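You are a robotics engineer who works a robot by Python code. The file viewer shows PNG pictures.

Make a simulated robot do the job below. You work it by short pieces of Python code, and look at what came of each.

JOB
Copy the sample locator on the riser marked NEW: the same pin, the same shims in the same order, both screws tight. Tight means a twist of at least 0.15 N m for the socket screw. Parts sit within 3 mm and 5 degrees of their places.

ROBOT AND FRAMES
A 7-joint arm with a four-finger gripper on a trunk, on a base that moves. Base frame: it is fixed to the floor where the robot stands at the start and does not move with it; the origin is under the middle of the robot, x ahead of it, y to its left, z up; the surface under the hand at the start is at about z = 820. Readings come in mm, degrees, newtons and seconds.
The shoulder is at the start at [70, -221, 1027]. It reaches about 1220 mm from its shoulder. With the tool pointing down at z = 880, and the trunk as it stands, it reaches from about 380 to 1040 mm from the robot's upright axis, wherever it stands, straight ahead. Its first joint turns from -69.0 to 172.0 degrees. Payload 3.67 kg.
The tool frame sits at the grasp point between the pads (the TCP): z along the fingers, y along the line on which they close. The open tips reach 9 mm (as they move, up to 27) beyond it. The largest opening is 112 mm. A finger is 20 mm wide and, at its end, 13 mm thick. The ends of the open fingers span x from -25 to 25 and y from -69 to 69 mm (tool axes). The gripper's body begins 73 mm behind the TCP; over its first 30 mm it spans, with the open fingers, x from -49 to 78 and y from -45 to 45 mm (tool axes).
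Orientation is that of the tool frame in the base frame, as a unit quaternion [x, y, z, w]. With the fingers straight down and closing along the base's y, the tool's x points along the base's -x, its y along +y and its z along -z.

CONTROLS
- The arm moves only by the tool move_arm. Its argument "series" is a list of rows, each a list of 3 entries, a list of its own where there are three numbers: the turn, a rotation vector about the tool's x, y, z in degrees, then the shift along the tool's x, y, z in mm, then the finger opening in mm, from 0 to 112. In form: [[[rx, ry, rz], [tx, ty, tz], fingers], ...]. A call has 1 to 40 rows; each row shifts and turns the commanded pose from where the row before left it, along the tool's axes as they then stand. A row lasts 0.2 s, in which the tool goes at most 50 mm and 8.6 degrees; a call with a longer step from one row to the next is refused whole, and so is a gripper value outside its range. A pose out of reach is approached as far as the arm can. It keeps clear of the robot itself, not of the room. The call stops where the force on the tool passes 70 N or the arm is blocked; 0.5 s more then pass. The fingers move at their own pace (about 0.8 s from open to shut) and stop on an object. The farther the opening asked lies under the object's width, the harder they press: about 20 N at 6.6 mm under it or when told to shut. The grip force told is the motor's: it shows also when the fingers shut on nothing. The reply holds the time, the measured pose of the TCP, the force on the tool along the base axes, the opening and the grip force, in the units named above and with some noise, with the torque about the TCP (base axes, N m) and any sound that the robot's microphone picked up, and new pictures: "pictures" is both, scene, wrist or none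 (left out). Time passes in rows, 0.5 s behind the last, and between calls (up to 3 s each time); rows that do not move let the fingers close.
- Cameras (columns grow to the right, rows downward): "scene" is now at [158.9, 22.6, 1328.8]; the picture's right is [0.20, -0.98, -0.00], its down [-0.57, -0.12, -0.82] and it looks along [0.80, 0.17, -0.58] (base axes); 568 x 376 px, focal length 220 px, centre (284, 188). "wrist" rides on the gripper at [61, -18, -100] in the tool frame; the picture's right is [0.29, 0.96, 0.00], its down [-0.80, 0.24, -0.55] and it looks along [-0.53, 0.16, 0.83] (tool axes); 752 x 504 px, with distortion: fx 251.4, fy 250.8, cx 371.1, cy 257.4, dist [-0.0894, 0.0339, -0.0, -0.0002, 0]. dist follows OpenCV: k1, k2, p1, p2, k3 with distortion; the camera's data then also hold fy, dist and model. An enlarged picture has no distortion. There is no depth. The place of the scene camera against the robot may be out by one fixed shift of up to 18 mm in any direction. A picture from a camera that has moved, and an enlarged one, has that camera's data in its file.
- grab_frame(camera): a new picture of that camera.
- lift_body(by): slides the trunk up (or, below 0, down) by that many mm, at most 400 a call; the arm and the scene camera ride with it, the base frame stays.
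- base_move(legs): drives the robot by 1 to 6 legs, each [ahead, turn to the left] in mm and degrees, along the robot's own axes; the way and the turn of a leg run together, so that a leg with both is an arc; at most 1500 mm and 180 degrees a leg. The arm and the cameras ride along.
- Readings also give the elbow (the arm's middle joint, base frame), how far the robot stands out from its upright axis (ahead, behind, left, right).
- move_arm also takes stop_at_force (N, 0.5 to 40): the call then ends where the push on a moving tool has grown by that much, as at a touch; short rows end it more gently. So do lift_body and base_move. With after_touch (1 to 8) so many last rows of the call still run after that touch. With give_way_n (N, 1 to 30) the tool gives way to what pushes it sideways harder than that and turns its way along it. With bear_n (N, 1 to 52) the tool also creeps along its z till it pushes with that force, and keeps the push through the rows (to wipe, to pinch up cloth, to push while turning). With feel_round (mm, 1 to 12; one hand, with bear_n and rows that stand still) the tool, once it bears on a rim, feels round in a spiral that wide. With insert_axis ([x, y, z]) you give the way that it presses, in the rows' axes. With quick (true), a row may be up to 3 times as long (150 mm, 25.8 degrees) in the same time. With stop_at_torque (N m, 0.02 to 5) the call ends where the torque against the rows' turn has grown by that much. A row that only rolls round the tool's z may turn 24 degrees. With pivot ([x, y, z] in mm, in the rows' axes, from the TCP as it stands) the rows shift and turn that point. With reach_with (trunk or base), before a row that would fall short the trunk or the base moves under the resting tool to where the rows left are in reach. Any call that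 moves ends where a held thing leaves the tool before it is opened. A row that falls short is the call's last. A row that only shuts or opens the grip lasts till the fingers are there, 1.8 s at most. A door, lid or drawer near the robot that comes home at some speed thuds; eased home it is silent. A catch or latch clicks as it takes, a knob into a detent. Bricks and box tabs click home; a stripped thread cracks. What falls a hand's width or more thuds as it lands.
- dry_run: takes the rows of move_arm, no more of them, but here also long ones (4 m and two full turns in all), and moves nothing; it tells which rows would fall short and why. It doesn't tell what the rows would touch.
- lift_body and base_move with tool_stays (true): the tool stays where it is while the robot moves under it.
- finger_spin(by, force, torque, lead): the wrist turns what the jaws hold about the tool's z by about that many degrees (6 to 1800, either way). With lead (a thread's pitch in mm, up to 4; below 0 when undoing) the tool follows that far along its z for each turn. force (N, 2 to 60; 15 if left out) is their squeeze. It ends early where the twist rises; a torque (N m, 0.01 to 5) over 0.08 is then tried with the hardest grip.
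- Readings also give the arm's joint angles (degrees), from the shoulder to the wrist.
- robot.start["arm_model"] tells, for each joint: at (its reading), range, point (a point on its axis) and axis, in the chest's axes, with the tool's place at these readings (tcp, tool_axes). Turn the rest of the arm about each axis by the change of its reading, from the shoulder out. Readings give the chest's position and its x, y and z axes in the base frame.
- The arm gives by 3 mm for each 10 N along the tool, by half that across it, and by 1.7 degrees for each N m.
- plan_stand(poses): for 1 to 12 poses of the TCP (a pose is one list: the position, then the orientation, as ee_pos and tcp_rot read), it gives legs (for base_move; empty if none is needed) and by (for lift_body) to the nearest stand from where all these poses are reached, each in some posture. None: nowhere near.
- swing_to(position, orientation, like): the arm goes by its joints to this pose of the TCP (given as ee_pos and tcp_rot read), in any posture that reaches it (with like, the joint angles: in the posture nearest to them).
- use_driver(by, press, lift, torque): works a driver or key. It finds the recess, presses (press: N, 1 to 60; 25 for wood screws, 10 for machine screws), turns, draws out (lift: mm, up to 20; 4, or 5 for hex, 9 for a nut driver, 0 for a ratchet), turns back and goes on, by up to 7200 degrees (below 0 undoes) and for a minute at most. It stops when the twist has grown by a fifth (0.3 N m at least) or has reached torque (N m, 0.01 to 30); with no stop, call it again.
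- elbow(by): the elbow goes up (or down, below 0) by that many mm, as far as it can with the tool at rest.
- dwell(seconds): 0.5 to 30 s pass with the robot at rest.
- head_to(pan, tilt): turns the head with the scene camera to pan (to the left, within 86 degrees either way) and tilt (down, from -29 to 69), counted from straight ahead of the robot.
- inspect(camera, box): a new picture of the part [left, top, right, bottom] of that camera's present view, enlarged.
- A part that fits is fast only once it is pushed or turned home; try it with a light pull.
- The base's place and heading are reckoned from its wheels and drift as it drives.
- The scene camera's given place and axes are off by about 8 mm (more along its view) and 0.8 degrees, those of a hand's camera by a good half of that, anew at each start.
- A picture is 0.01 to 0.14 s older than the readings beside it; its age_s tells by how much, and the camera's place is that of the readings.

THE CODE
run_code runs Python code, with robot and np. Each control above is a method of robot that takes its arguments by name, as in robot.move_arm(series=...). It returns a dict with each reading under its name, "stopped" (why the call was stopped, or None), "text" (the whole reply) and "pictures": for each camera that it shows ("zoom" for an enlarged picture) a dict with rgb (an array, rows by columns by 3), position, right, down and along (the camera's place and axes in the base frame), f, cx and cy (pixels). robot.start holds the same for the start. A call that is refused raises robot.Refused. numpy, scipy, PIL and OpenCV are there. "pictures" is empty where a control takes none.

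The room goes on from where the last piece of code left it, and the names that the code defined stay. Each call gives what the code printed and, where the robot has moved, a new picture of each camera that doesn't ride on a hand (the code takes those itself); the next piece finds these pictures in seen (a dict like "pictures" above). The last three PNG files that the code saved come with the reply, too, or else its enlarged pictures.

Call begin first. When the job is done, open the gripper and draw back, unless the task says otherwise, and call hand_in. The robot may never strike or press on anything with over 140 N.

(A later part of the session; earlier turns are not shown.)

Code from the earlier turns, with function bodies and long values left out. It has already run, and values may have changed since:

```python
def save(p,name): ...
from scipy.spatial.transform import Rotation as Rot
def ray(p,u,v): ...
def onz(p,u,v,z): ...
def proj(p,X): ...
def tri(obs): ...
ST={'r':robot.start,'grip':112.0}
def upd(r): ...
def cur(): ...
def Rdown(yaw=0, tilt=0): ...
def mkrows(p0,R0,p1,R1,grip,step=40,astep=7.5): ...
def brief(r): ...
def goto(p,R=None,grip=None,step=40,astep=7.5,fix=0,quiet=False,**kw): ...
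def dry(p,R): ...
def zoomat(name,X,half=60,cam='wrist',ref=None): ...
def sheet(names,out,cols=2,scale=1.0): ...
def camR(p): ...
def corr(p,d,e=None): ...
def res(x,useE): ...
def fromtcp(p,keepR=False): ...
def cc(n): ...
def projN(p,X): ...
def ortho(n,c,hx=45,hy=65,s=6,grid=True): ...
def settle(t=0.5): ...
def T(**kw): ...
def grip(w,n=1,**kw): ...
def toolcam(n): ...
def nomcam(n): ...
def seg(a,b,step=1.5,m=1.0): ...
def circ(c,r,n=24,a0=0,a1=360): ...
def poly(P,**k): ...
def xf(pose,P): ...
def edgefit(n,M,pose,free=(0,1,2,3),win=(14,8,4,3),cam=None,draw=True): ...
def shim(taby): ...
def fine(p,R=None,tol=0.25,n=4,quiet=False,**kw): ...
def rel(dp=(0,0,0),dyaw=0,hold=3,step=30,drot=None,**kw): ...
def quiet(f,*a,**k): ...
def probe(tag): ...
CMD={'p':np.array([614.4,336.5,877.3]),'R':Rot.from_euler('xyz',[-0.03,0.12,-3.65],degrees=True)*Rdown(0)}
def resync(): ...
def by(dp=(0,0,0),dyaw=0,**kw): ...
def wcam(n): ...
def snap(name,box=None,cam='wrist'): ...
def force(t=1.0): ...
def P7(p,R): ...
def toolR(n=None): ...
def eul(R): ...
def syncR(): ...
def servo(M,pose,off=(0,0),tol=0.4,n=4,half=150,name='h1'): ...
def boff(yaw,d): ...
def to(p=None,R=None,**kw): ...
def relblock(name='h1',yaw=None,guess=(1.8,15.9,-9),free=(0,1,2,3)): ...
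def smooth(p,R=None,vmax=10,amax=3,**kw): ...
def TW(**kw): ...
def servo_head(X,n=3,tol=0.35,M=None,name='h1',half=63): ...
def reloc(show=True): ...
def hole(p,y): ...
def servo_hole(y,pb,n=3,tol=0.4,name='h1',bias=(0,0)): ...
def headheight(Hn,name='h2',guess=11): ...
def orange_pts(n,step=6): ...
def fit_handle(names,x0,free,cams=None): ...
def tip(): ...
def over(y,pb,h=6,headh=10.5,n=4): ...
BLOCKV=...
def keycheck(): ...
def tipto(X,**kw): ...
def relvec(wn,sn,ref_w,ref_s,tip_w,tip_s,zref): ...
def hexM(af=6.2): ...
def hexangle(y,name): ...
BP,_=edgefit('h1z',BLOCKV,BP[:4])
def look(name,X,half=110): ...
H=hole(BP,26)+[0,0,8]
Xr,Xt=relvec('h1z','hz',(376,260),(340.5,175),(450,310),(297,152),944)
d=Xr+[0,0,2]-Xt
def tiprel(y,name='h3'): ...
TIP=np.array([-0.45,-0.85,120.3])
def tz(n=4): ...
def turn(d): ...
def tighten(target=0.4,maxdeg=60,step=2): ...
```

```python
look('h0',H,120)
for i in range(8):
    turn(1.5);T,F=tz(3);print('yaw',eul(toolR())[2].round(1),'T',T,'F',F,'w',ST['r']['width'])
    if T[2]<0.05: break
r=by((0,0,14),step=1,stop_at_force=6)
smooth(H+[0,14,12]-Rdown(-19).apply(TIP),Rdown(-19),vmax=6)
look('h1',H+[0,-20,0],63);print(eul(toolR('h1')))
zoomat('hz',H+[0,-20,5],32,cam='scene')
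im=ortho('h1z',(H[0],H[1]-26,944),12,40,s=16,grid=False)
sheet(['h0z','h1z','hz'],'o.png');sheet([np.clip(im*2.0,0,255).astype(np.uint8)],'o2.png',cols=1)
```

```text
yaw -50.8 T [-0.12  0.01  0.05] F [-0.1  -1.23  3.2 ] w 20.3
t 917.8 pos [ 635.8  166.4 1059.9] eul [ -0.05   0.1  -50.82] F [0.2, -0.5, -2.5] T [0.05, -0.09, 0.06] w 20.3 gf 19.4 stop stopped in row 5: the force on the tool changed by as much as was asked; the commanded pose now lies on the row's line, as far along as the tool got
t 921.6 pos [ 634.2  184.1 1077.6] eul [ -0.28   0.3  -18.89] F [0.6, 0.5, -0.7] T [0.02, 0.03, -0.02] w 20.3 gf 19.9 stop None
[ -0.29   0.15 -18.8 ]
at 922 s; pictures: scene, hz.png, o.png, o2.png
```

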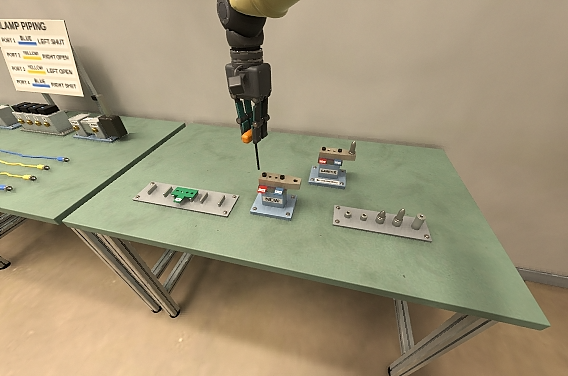

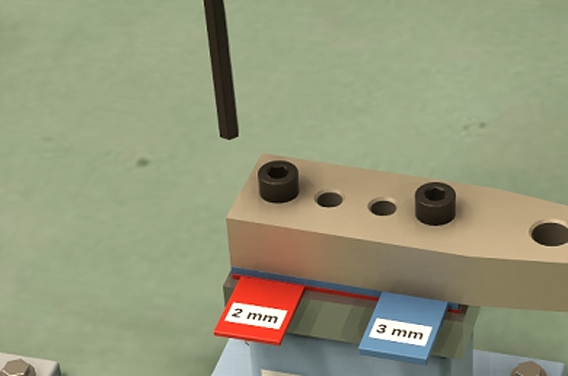

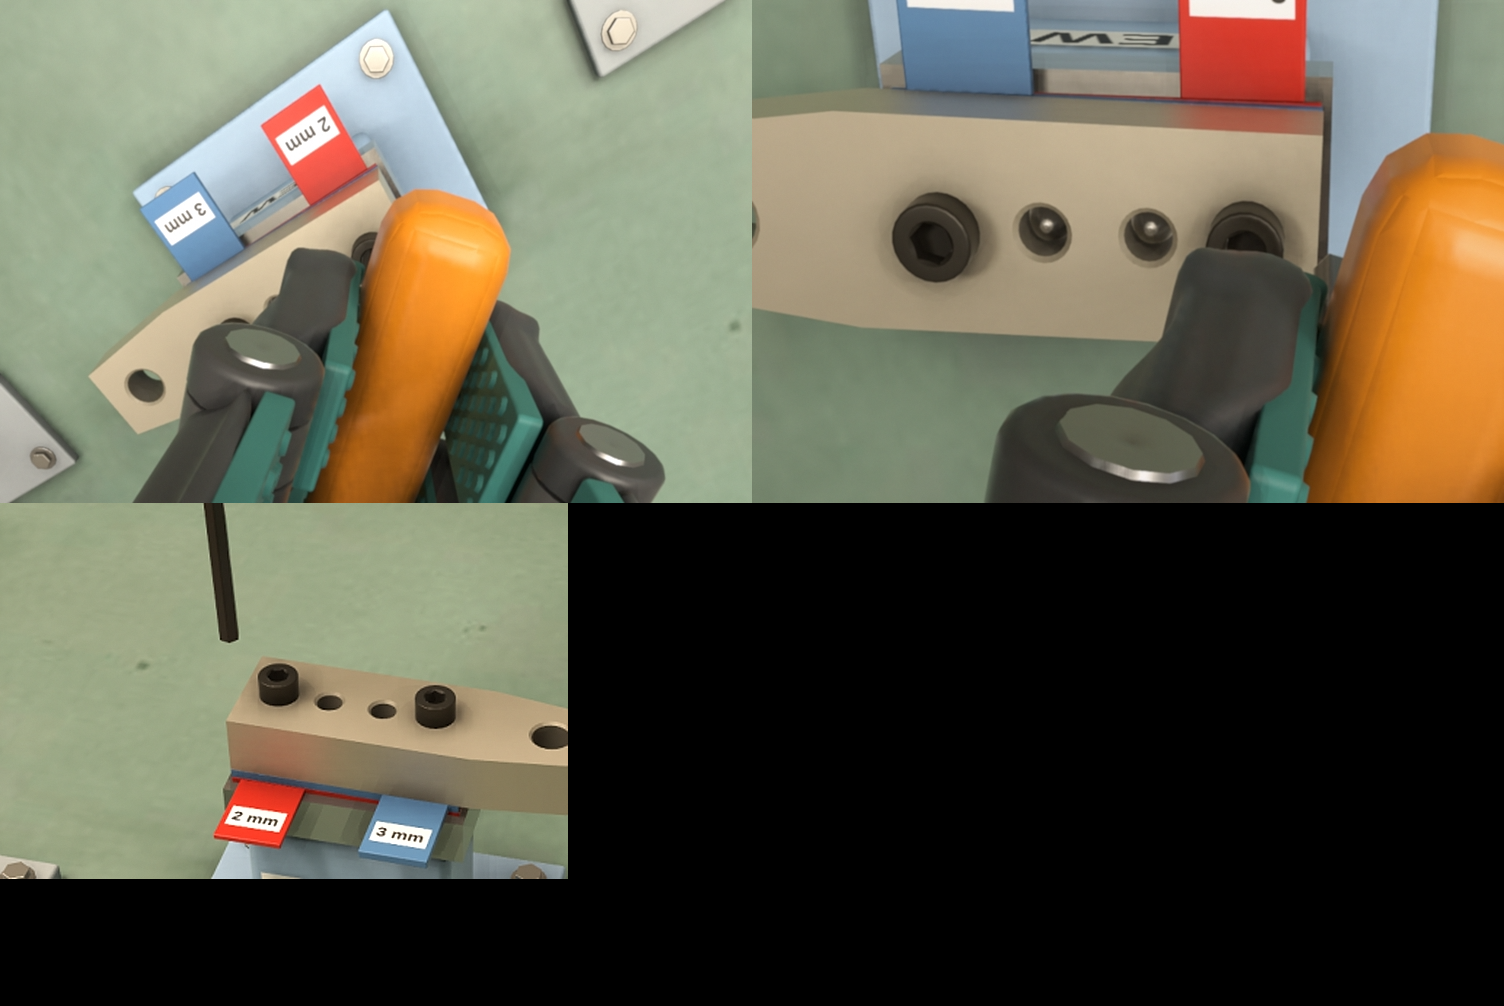

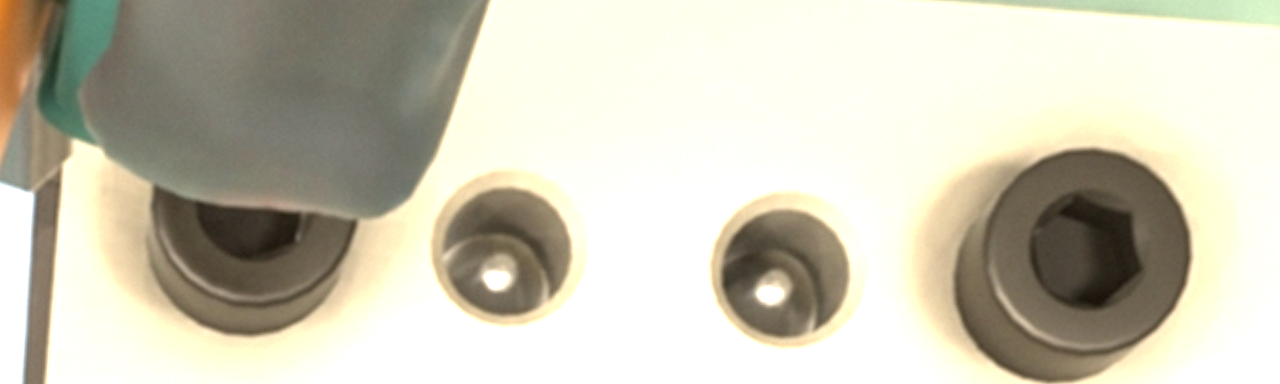

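```python
smooth(H+[14,20,12]-Rdown(-19).apply(TIP),Rdown(-19),vmax=6)
look('h1',H+[0,-8,0],63);print(eul(toolR('h1')))
zoomat('hz',H+[0,-8,5],32,cam='scene')
im=ortho('h1z',(H[0],H[1]-26,944),12,40,s=16,grid=False)
sheet(['h1z','hz'],'o.png');sheet([np.clip(im*2.0,0,255).astype(np.uint8)],'o2.png',cols=1)
```

```text
t 923.4 pos [ 647.9  189.4 1076.6] eul [ -0.28   0.3  -18.89] F [0.1, 0.3, -1.0] T [-0.03, 0.01, 0.0] w 20.3 gf 20.0 stop None
[ -0.27   0.14 -18.89]
at 924 s; pictures: scene, hz.png, o.png, o2.png
```

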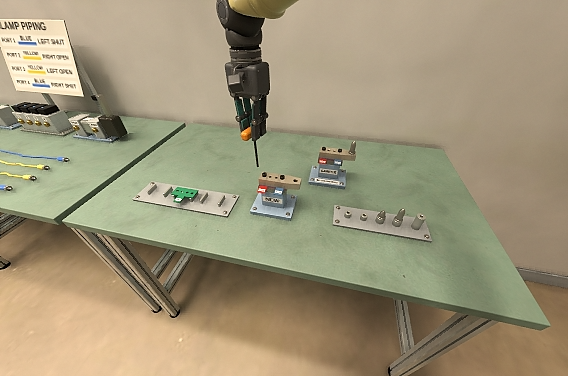

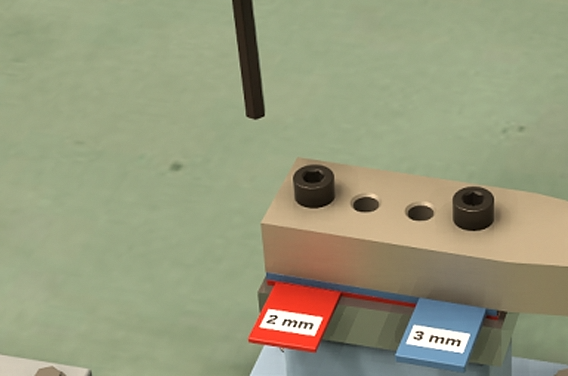

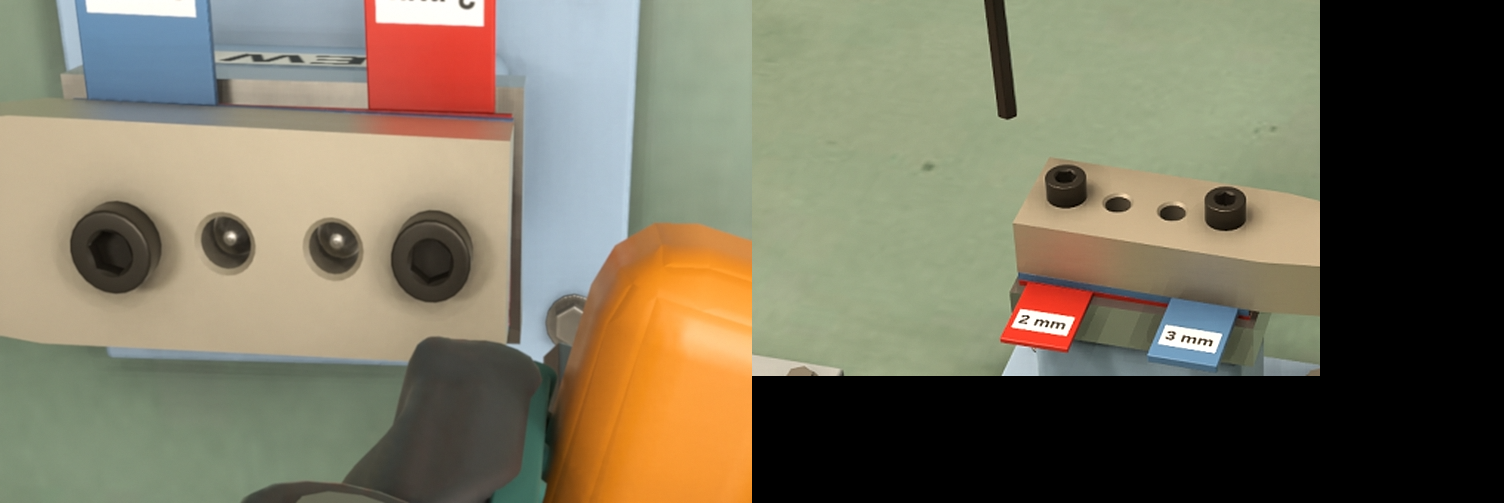

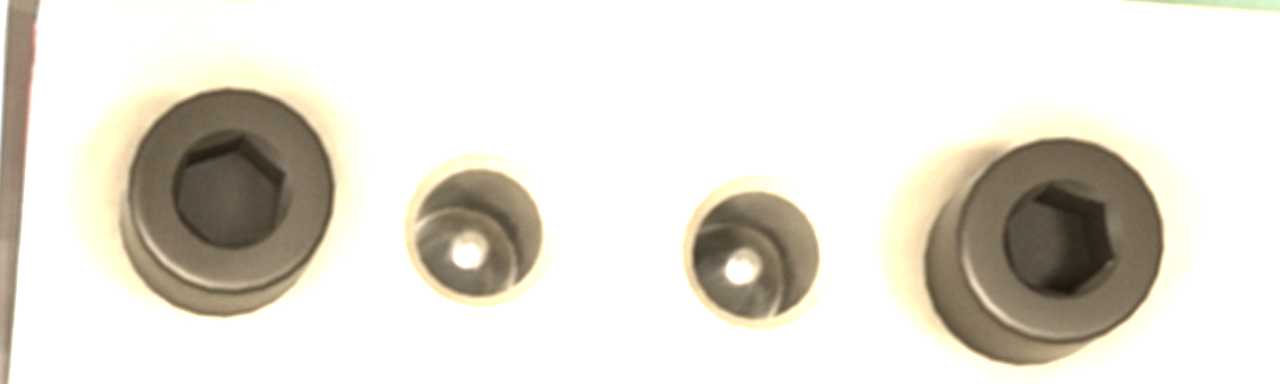

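```python
Xr,Xt=relvec('h1z','hz',(431,262),(314,175),(562,366),(255,114),944)
TIP=toolR('h1z').inv().apply(Xt-CMD['p'])
X1=Xr.copy();X2=onz(wcam('h1z'),110,252,944);print(X2,np.linalg.norm(X1-X2))
syncR()
smooth(X2+[3,12,8]-Rdown(41).apply(TIP),Rdown(41),vmax=8,amax=6)
look('h1',X2,63);print(eul(toolR('h1')))
zoomat('hz',X2+[0,0,5],32,cam='scene')
sheet(['h1z','hz'],'o.png')
```

```text
ref [636.28 164.77 944.  ] tip [649.86 186.13 956.1 ] tip-ref [13.58 21.36 12.1 ] [0.6, 0.6] tip in tool [ -2.16  -0.84 120.2 ]
[633.05 113.05 944.  ] 51.81462296680087
t 927.6 pos [ 632.7  125.7 1074.3] eul [ 0.11 -0.04 41.11] F [1.1, -0.1, -0.9] T [-0.02, 0.02, -0.04] w 20.3 gf 20.0 stop None
[ 0.2  -0.02 41.02]
at 928 s; pictures: scene, h1z.png, hz.png, o.png
```

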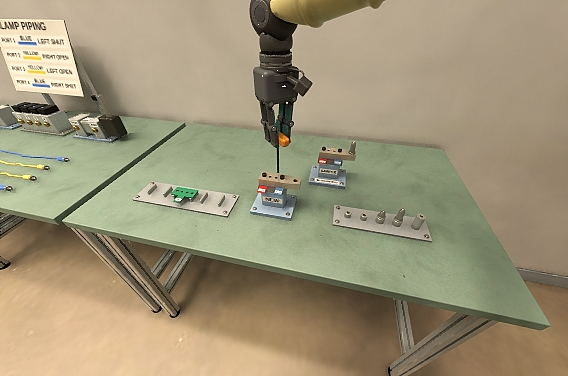

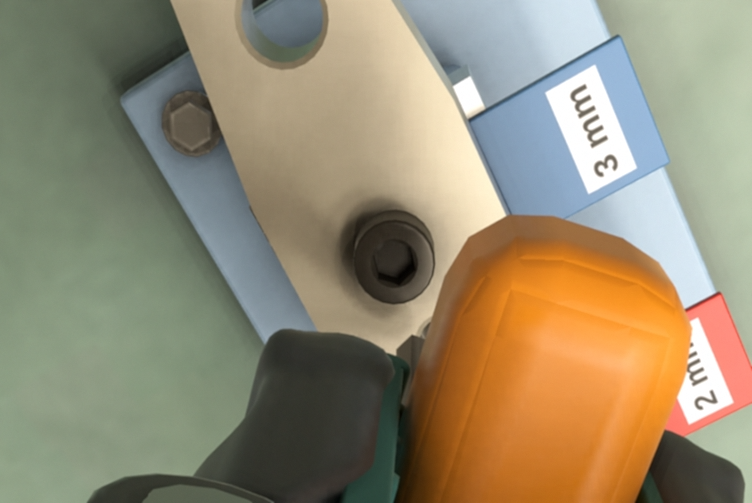

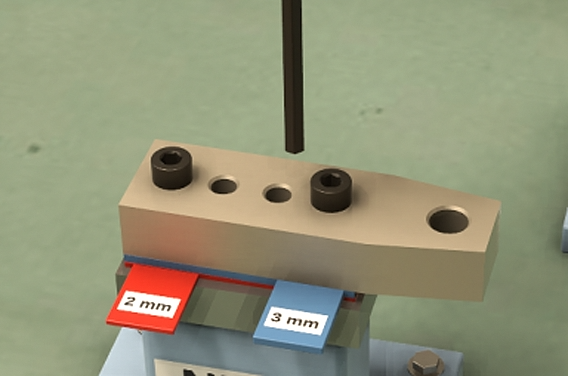

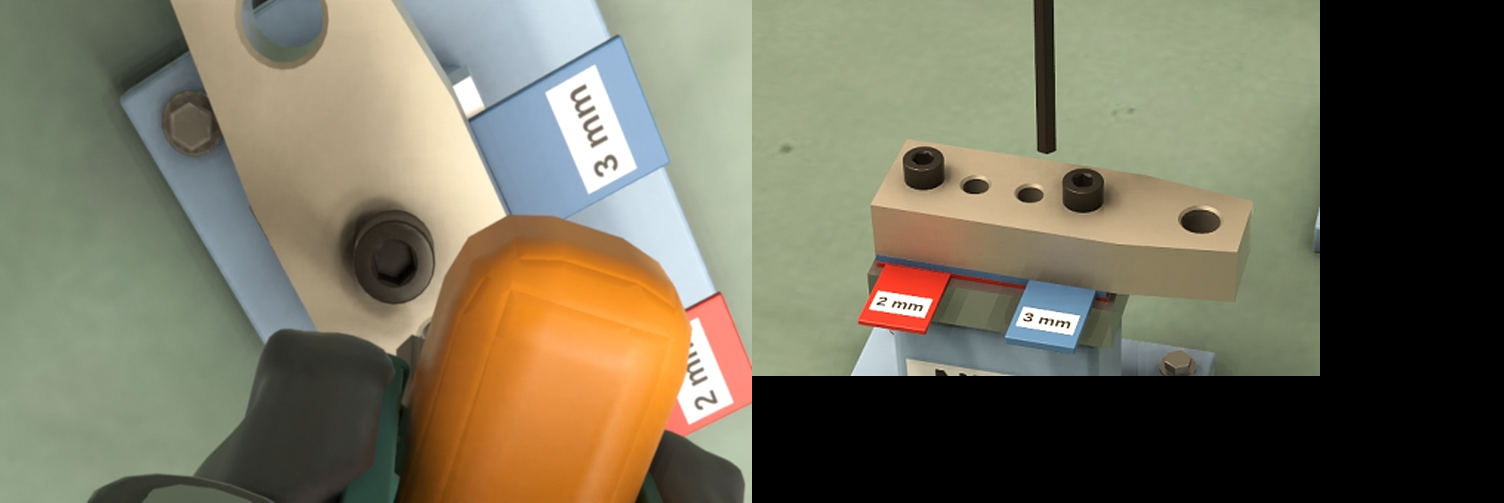

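```python
Xr,Xt=relvec('h1z','hz',(394,263),(331,179),(414,356),(294,148),944)
TIP=toolR('h1z').inv().apply(Xt-CMD['p'])
d=Xr+[0,0,2.5]-Xt
smooth(CMD['p']+[d[0],d[1],0],vmax=4);smooth(CMD['p']+[0,0,d[2]],vmax=3)
tiprel(-26)
look('h1',X2,50)
zoomat('hz',X2+[0,0,5],24,cam='scene')
sheet(['h1z','hz'],'o.png')
```

```text
ref [632.49 112.81 944.  ] tip [636.33 125.09 951.76] tip-ref [ 3.84 12.28  7.76] [0.12, 0.12] tip in tool [ -2.36  -1.41 120.44]
t 929.8 pos [ 629.7  113.9 1073.3] eul [ 0.15  0.07 41.11] F [-0.4, 0.4, -0.9] T [-0.01, 0.01, -0.03] w 20.3 gf 19.4 stop None
t 931.1 pos [ 631.1  113.1 1067.8] eul [ 0.15  0.07 41.11] F [0.1, 0.8, -0.4] T [-0.01, 0.01, 0.03] w 20.3 gf 20.2 stop None
  tip rel head top [ 1.02 -0.23  5.62] tool [ 0.09  0.11 41.09]
at 932 s; pictures: scene, h1z.png, hz.png, o.png
```

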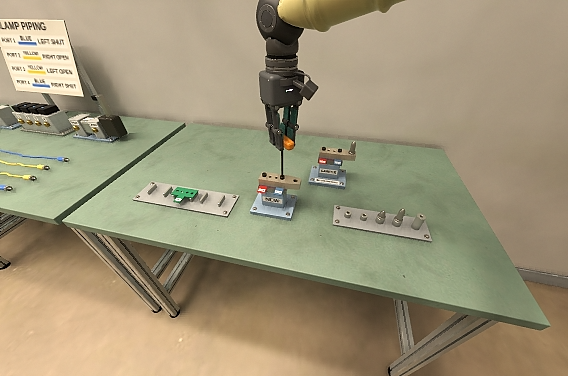

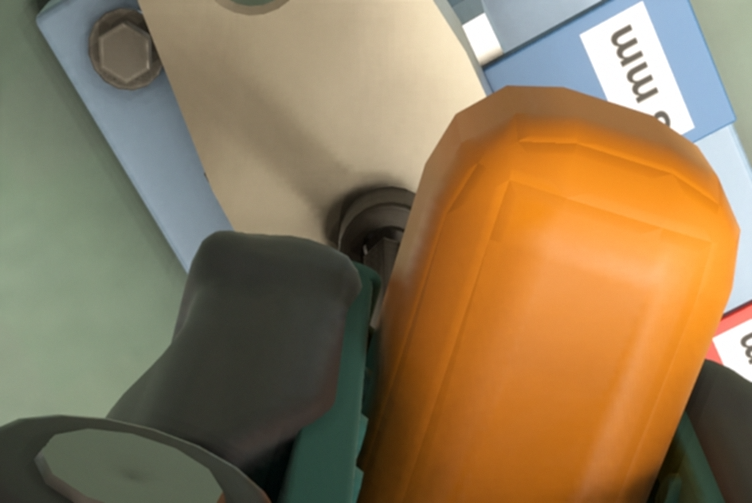

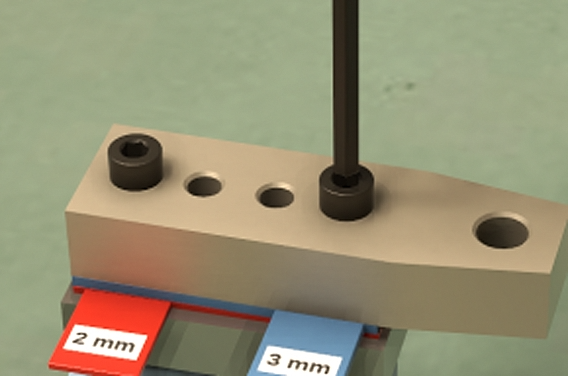

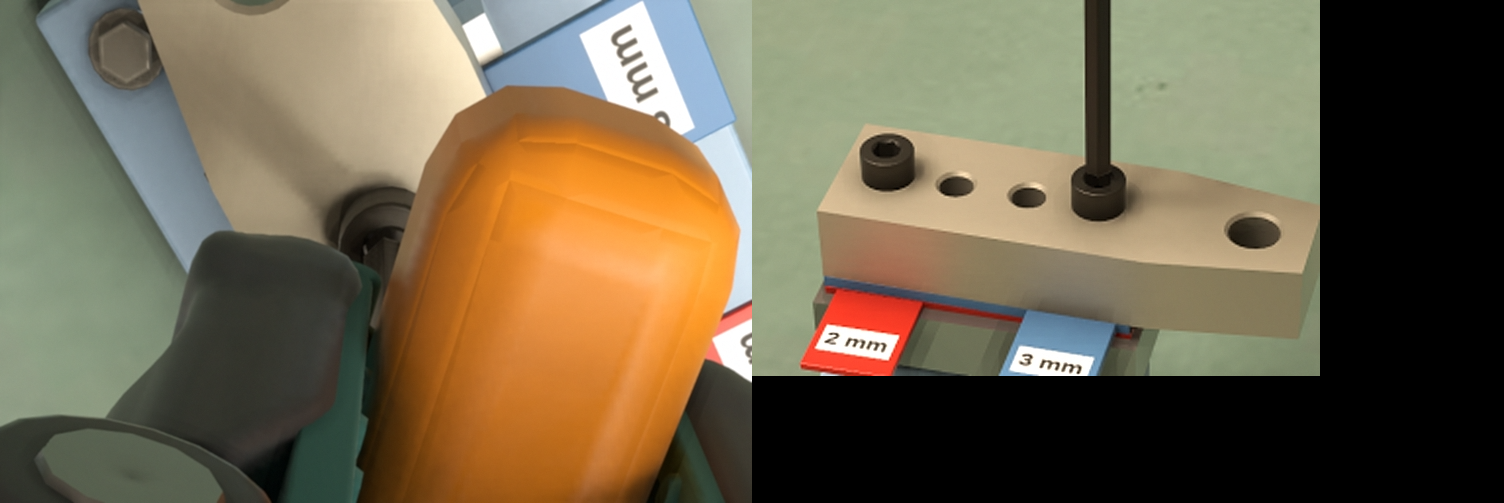

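```python
z0=CMD['p'][2]
r=by((0,0,-10),step=0.7,stop_at_force=4)
force();reloc();print('down',z0-CMD['p'][2]);tiprel(-26)
zoomat('hz',X2+[0,0,5],24,cam='scene');look('h1',X2,50)
sheet(['h1z','hz'],'o.png')
```

```text
t 935.6 pos [ 629.8  113.1 1060.3] eul [ 0.21 -0.08 41.11] F [0.8, 1.5, 0.9] T [0.08, -0.03, 0.03] w 20.3 gf 20.1 stop stopped in row 15: the force on the tool changed by as much as was asked; the commanded pose now lies on the row's line, as far along as the tool got
mean F [0.81, 1.01, 0.68] T [0.15, -0.13, -0.01] pos [629.3, 113.0, 1060.3]
reloc [ 0.5  -0.5  -0.24]
down 6.88194300220016
  tip rel head top [ 0.93 -0.58 -1.76] tool [ 0.13 -0.28 41.13]
at 938 s; pictures: scene, h1.png, h1z.png, o.png
```

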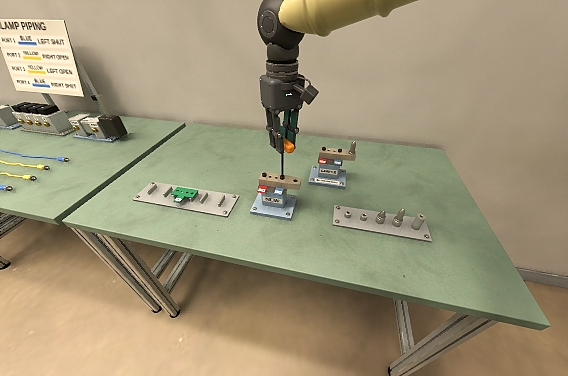

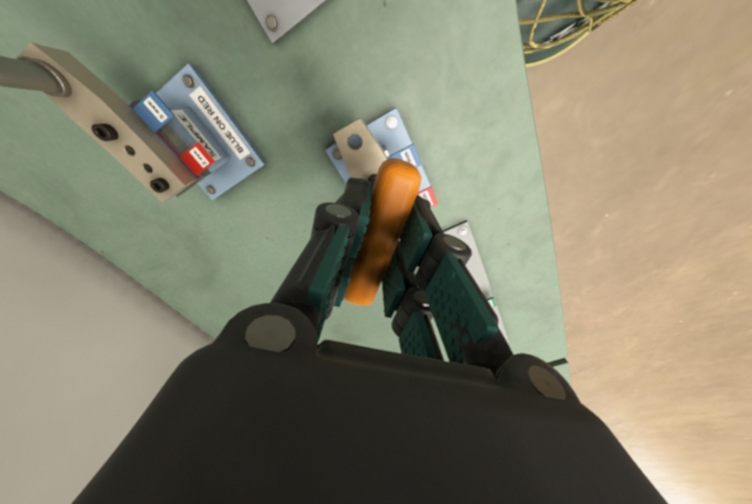

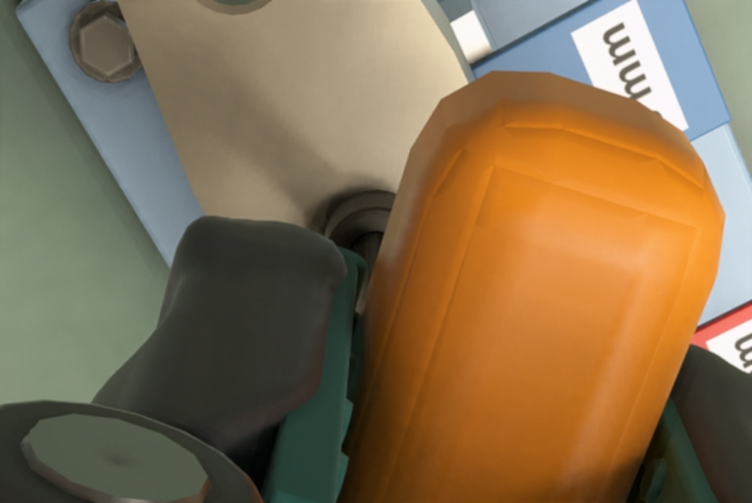

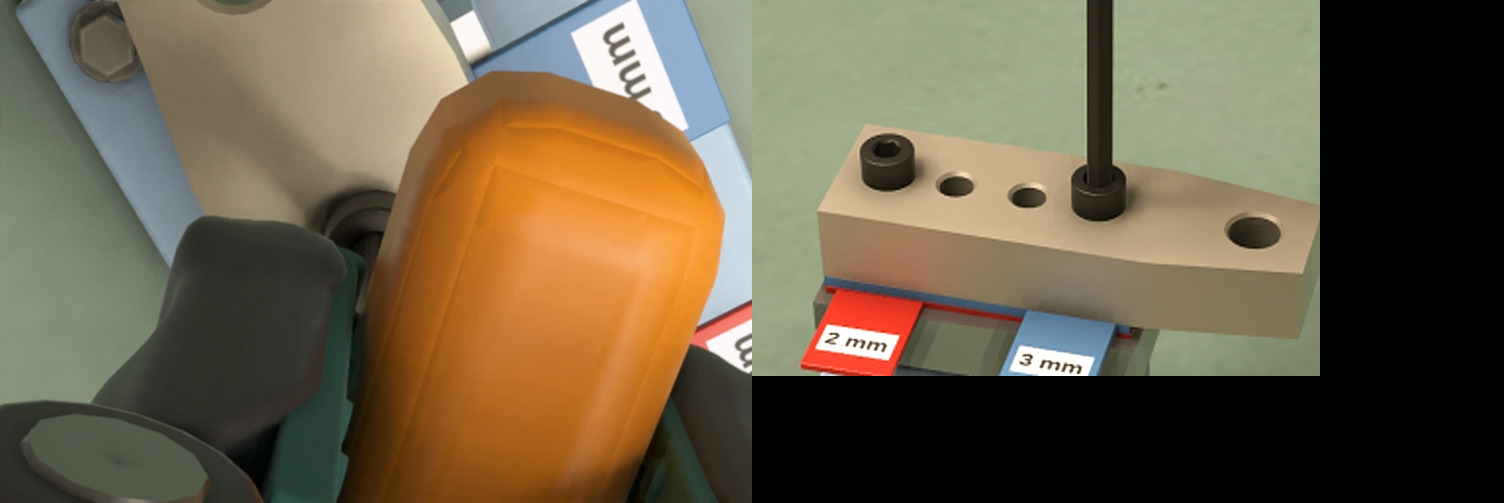

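```python
def lat(T,F): return 0.7*np.array([-T[1],T[0]])/0.12+0.3*F[:2]
def turn(d,dp=(0,0,0)):
    R=Rot.from_euler('z',d,degrees=True)*CMD['R'];p=CMD['p']+CMD['R'].apply(TIP)-R.apply(TIP)+np.array(dp)
    return to(p,R,show=False)
def tighten(target=0.3,maxdeg=120,step=3):
    tot=0;T,F=tz(3);w0=ST['r']['width']
    while tot<maxdeg:
        L=lat(T,F);dp=np.r_[np.clip(L,-2,2)*0.2,-0.15 if F[2]<1 else 0]
        turn(-step,dp);tot+=step;T,F=tz(4);print(tot,'yaw',eul(toolR())[2].round(1),'T',T,'F',F,'w',ST['r']['width'])
        if T[2]>=target or np.linalg.norm(F[:2])>3.5 or ST['r']['width']>w0+0.7: break
    return tot
by((0,0,-0.8),show=False)
tot=tighten()
```

```text
3 yaw 38.4 T [ 0.05  0.03 -0.01] F [-0.4   0.73  0.62] w 20.3
6 yaw 35.4 T [0.08 0.02 0.01] F [-0.3   0.73  2.78] w 20.3
9 yaw 32.6 T [0.05 0.05 0.18] F [0.8  0.55 3.33] w 20.3
12 yaw 29.7 T [-0.02  0.04  0.19] F [ 1.92 -0.03  4.1 ] w 20.3
15 yaw 26.7 T [0.01 0.   0.29] F [2.73 1.   1.2 ] w 20.3
18 yaw 23.5 T [-0.1   0.01  0.17] F [ 0.72 -0.95  0.43] w 20.3
21 yaw 20.7 T [0.07 0.09 0.19] F [0.08 0.23 0.53] w 20.3
24 yaw 18.0 T [0.02 0.07 0.22] F [0.3  0.1  3.08] w 20.3
27 yaw 14.9 T [-0.07  0.06  0.24] F [ 0.82 -0.55  3.75] w 20.3
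30 yaw 11.7 T [-0.01  0.04  0.25] F [1.48 0.78 3.55] w 20.3
33 yaw 8.7 T [-0.01  0.09  0.25] F [0.88 0.07 2.92] w 20.4
36 yaw 5.5 T [-0.12  0.1   0.25] F [ 1.43 -1.2   4.08] w 20.4
39 yaw 2.6 T [-0.02 -0.01  0.23] F [ 1.77 -0.57  1.03] w 20.4
42 yaw -0.2 T [0.   0.21 0.29] F [-0.17 -0.23  3.27] w 20.4
45 yaw -3.5 T [-0.12  0.24  0.26] F [ 0.05 -2.33  3.88] w 20.4
48 yaw -6.5 T [-0.01 -0.1   0.29] F [ 2.33 -0.33  3.55] w 20.4
51 yaw -9.2 T [-0.04  0.03  0.24] F [ 1.23 -0.5   3.7 ] w 20.4
54 yaw -12.5 T [0.03 0.07 0.22] F [0.45 0.43 2.67] w 20.4
57 yaw -15.3 T [-0.08  0.04  0.21] F [ 1.1  -2.05  3.27] w 20.4
60 yaw -18.3 T [-0.01 -0.08  0.28] F [ 1.52 -0.45  4.28] w 20.4
63 yaw -21.3 T [0.01 0.06 0.29] F [ 0.65 -0.25  3.6 ] w 20.4
66 yaw -24.2 T [0.01 0.09 0.26] F [ 0.73 -0.88  2.92] w 20.4
69 yaw -27.2 T [-0.08  0.16  0.33] F [ 0.15 -2.05  4.08] w 20.4
at 985 s; pictures: scene
```

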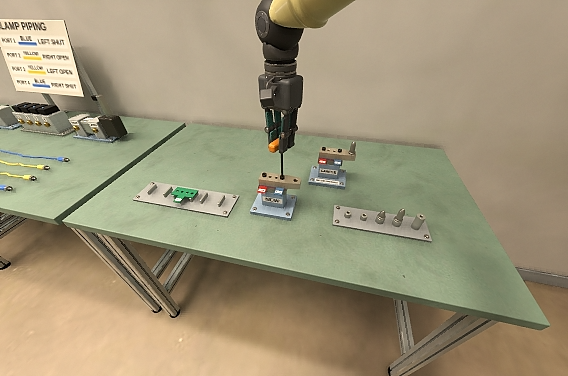

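```python
print(ST['r']['text'][-260:])
def withdraw(back=3.5):
    turn(back);
    for i in range(4):
        T,F=tz(4);L=lat(T,F);print('relief T',T,'F',F,'L',L,'yaw',eul(toolR())[2].round(1))
        if np.linalg.norm(L)<0.5 and abs(T[2])<0.04: break
        turn(1 if T[2]>0.04 else (-1 if T[2]<-0.04 else 0),np.r_[np.clip(L,-2,2)*0.35,0.4])
    up=0
    while up<10:
        by((0,0,1.25),show=False);up+=1.25;T,F=tz(3);L=lat(T,F);print(up,'T',T,'F',F)
        if F[2]<-7: print('stuck');return False
        if np.linalg.norm(L)>0.7: by(np.r_[np.clip(L,-2,2)*0.3,0],show=False)
    return abs(F[2])<1.8
ok=withdraw();print(ok)
zoomat('hz',X2+[0,0,5],24,cam='scene')
```

```text
left (down, up): [-476.0, 364.0]
robot x, y, heading: [2.2, -3.5, -0.5]
stands out: [694.0, 280.0, 300.0, 309.0]
chest position: [0.7, 0.1, 1026.8]
chest axes: [[0.9999, -0.0123, 0.0], [0.0123, 0.9999, 0.0004], [0.0, -0.0004, 1.0]]
head pan, tilt: [10.1, 40.1]
relief T [0.01 0.04 0.01] F [-0.33  0.9   3.48] L [-0.3   0.34] yaw -24.1
1.25 T [0.07 0.05 0.01] F [-0.67  0.27  0.4 ]
2.5 T [0.1  0.03 0.04] F [ 0.1   0.67 -4.4 ]
3.75 T [0.02 0.05 0.11] F [ 0.33 -0.73 -8.03]
stuck
False
at 992 s; pictures: scene, hz.png
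```

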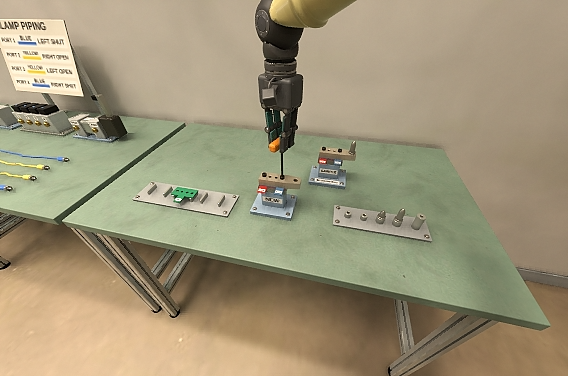

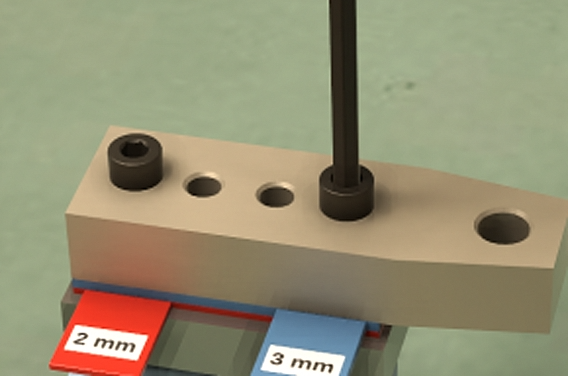

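```python
by((0,0,-1.8),show=False)
for i in range(8):
    T,F=tz(4);print('T',T,'F',F,'yaw',eul(toolR())[2].round(1))
    if F[2]>-1.2 and i>0 or T[2]<-0.1: break
    L=lat(T,F);turn(1.2,np.r_[np.clip(L,-2,2)*0.25,0])
zoomat('hz',X2+[0,0,5],24,cam='scene')
```

```text
T [-0.08 -0.06  0.2 ] F [ 1.23 -1.65 -2.45] yaw -23.6
T [0.02 0.07 0.12] F [ 0.   -0.73  0.62] yaw -23.0
at 996 s; pictures: scene, hz.png
```

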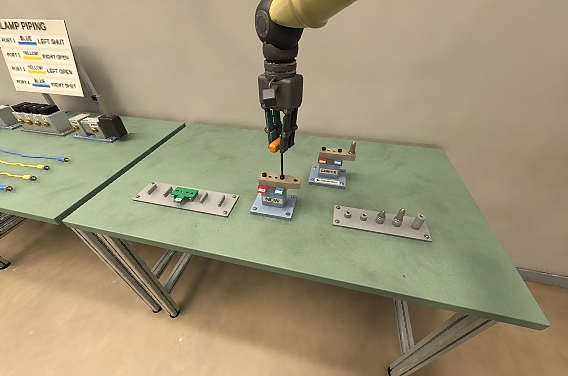

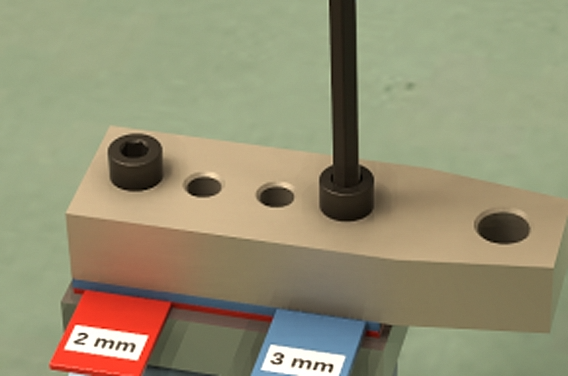

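```python
for i in range(3):
    T,F=tz(5);print('rest T',T,'F',F,'yaw',eul(toolR())[2].round(1))
for i in range(7):
    L=lat(T,F);turn(1,np.r_[np.clip(L,-2,2)*0.25,0])
    T,F=tz(6);print('T',T,'F',F,'yaw',eul(toolR())[2].round(1))
    if T[2]<-0.04: break
    if abs(T[2])<0.025 and i>=2: break
```

```text
rest T [0.06 0.04 0.15] F [0.66 0.02 0.46] yaw -22.8
rest T [0.05 0.07 0.24] F [ 0.44 -0.74  0.36] yaw -22.7
rest T [0.05 0.08 0.25] F [ 0.24 -0.62  0.38] yaw -22.7
T [0.   0.07 0.19] F [ 0.55 -0.27  0.65] yaw -21.8
T [ 0.01 -0.    0.23] F [1.17 0.65 0.7 ] yaw -20.7
T [0.01 0.05 0.1 ] F [0.07 0.33 0.25] yaw -20.2
T [0.01 0.05 0.01] F [-0.25  0.08 -1.95] yaw -19.1
at 1011 s; pictures: scene
```

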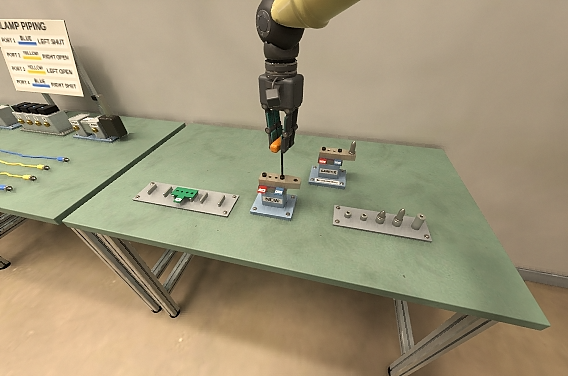

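```python
for i in range(6):
    T,F=tz(5);print(ST['r']['t'],'rest T',T,'F',F,'yaw',eul(toolR())[2].round(1))
zoomat('hz',X2+[0,0,5],24,cam='scene')
look('h1',(BP[0]-3,BP[1]-15,936),110)
pb,im=edgefit('h1z',BLOCKV,(BP[0],BP[1],936,BP[3]),win=(20,10,5,3))
sheet([im,'hz'],'o.png')
```

```text
1012.2 rest T [0.02 0.05 0.02] F [-0.3   0.24 -1.76] yaw -19.1
1013.7 rest T [0.02 0.04 0.02] F [-0.48  0.4  -1.18] yaw -19.1
1015.2 rest T [0.02 0.06 0.01] F [-0.36  0.3  -1.7 ] yaw -19.1
1016.7 rest T [0.   0.04 0.02] F [-0.22  0.2  -1.32] yaw -19.1
1018.2 rest T [0.02 0.04 0.01] F [-0.48  0.18 -1.34] yaw -19.1
1019.7 rest T [0.02 0.03 0.04] F [ 0.1   0.22 -1.04] yaw -19.1
h1z pose [633.53 140.47 935.6   -2.48   0.     0.  ] n 273 / 362 inl 229 med 0.28
at 1020 s; pictures: scene, h1.png, h1z.png, o.png
```

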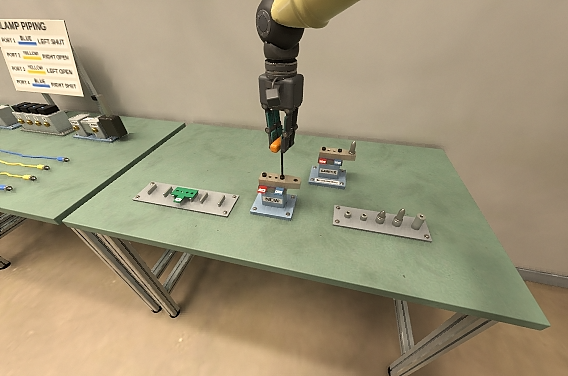

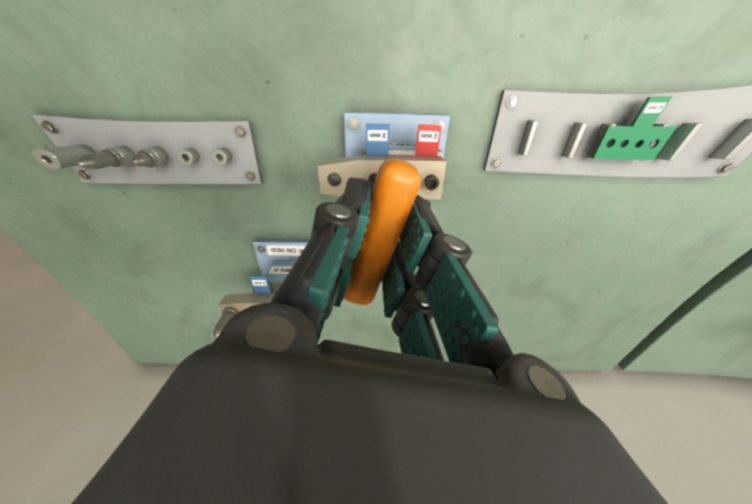

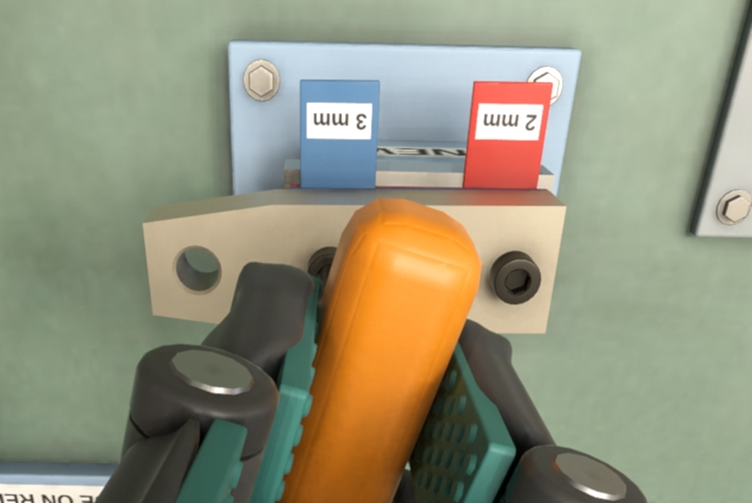

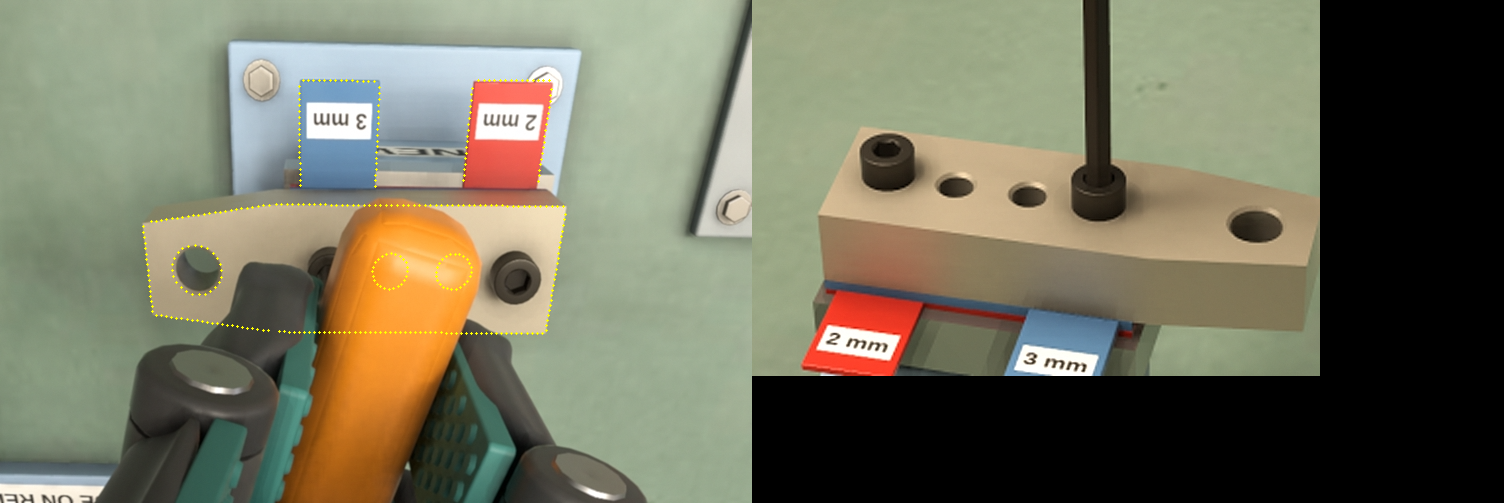

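```python
def pullout():
    up=0
    while up<9:
        by((0,0,1.25),show=False);up+=1.25;T,F=tz(3);L=lat(T,F);print(up,'T',T,'F',F)
        if F[2]<-6: print('stuck');return False
        if np.linalg.norm(L)>0.7: by(np.r_[np.clip(L,-2,2)*0.3,0],show=False)
    return abs(F[2])<1.8
ok=pullout();print(ok)
if ok:
    by((0,0,8),step=4,show=False);reloc();syncR()
    smooth(np.array([675,165,960])-Rdown(-3).apply(TIP),Rdown(-3),vmax=8)
    look('h1',(632,140,944),63);print(ST['r']['t'])
    im=ortho('h1z',(632.5,140,944),12,40,s=16,grid=False)
    sheet([np.clip(im*2.0,0,255).astype(np.uint8)],'o2.png',cols=1)
```

```text
1.25 T [0.04 0.09 0.02] F [-0.57 -0.27 -2.  ]
2.5 T [ 0.01 -0.09  0.02] F [ 1.17  0.37 -5.2 ]
3.75 T [-0.12 -0.13  0.02] F [ 1.2  -1.4  -4.53]
5.0 T [-0.    0.   -0.02] F [ 0.3  -0.23 -0.83]
6.25 T [-0.01  0.01  0.01] F [-1.07  0.7  -0.47]
7.5 T [0.01 0.   0.02] F [ 0.03 -0.03 -0.53]
8.75 T [-0.03  0.   -0.  ] F [-0.43  0.03 -0.6 ]
10.0 T [ 0.01  0.01 -0.  ] F [ 0.03 -0.3  -0.7 ]
True
reloc [-1.39  1.32 -0.1 ]
t 1040.3 pos [ 674.1  164.9 1081.2] eul [ 0.01 -0.23 -2.86] F [0.4, -0.8, -0.4] T [-0.01, 0.0, -0.01] w 19.8 gf 19.6 stop None
1040.8
at 1041 s; pictures: scene, h1.png, h1z.png, o2.png
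```

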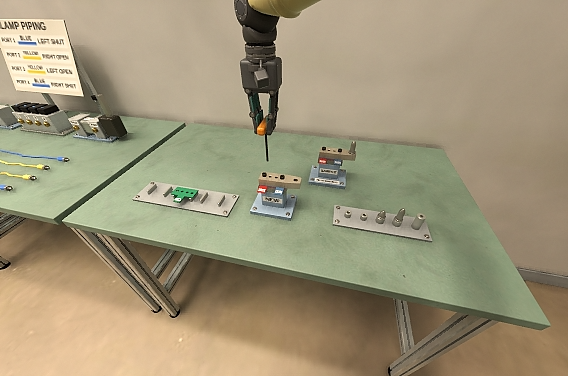

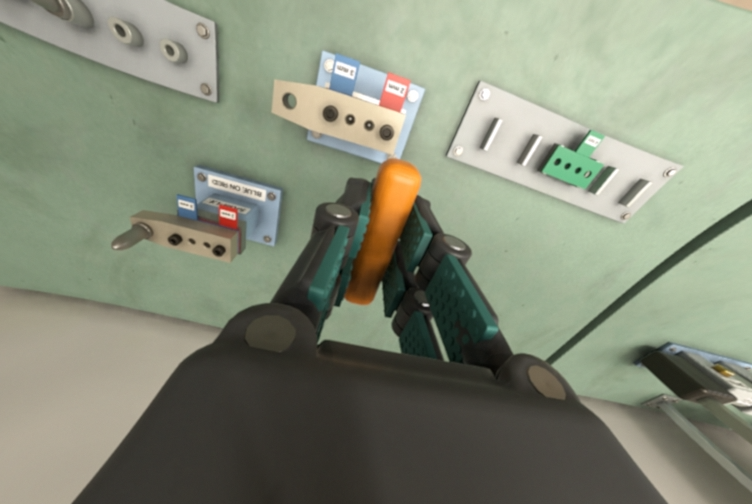

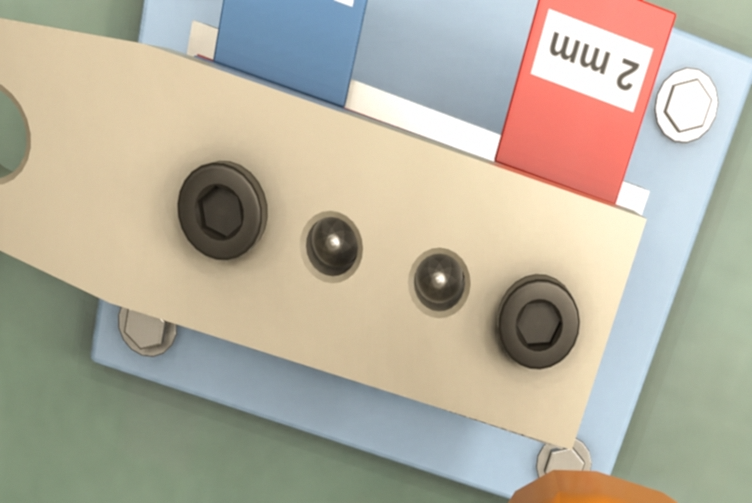

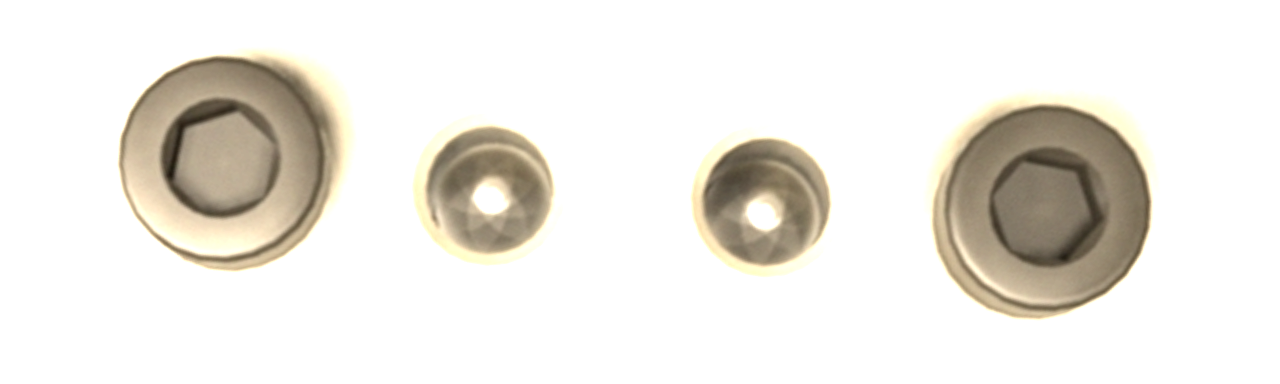

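```python
KNOWN={'t','ee_pos','tcp_rot','ft_force','mean force','ft_torque','width','gripper_force','joint angles','elbow',"joints allow a turn about the tool's z of",'trunk travel left (down, up)','robot x, y, heading','stands out','chest position','chest axes','head pan, tilt'}
def upd(r):
    if 'ee_pos' in r: ST['r']=r
    for l in r['text'].split('\n'):
        if l.split(':')[0] not in KNOWN and not l.startswith('stopped'): print('   >>',l)
    return r
X1=onz(wcam('h1z'),539,324,944);X2=onz(wcam('h1z'),220,211,944);print(X1,X2)
smooth(X1+[4,12,8]-Rdown(17.5).apply(TIP),Rdown(17.5),vmax=8,amax=6)
look('h1',X1,63);print(eul(toolR('h1')))
zoomat('hz',X1+[0,0,5],32,cam='scene')
sheet(['h1z','hz'],'o.png')
```

```text
[633.83 166.98 944.  ] [630.73 115.25 944.  ]
t 1042.9 pos [ 636.9  179.2 1071. ] eul [ 0.    0.   17.49] F [-0.2, -0.5, -0.1] T [0.0, -0.02, 0.06] w 19.8 gf 20.3 stop None
[-0.06  0.02 17.63]
at 1043 s; pictures: scene, h1z.png, hz.png, o.png
```

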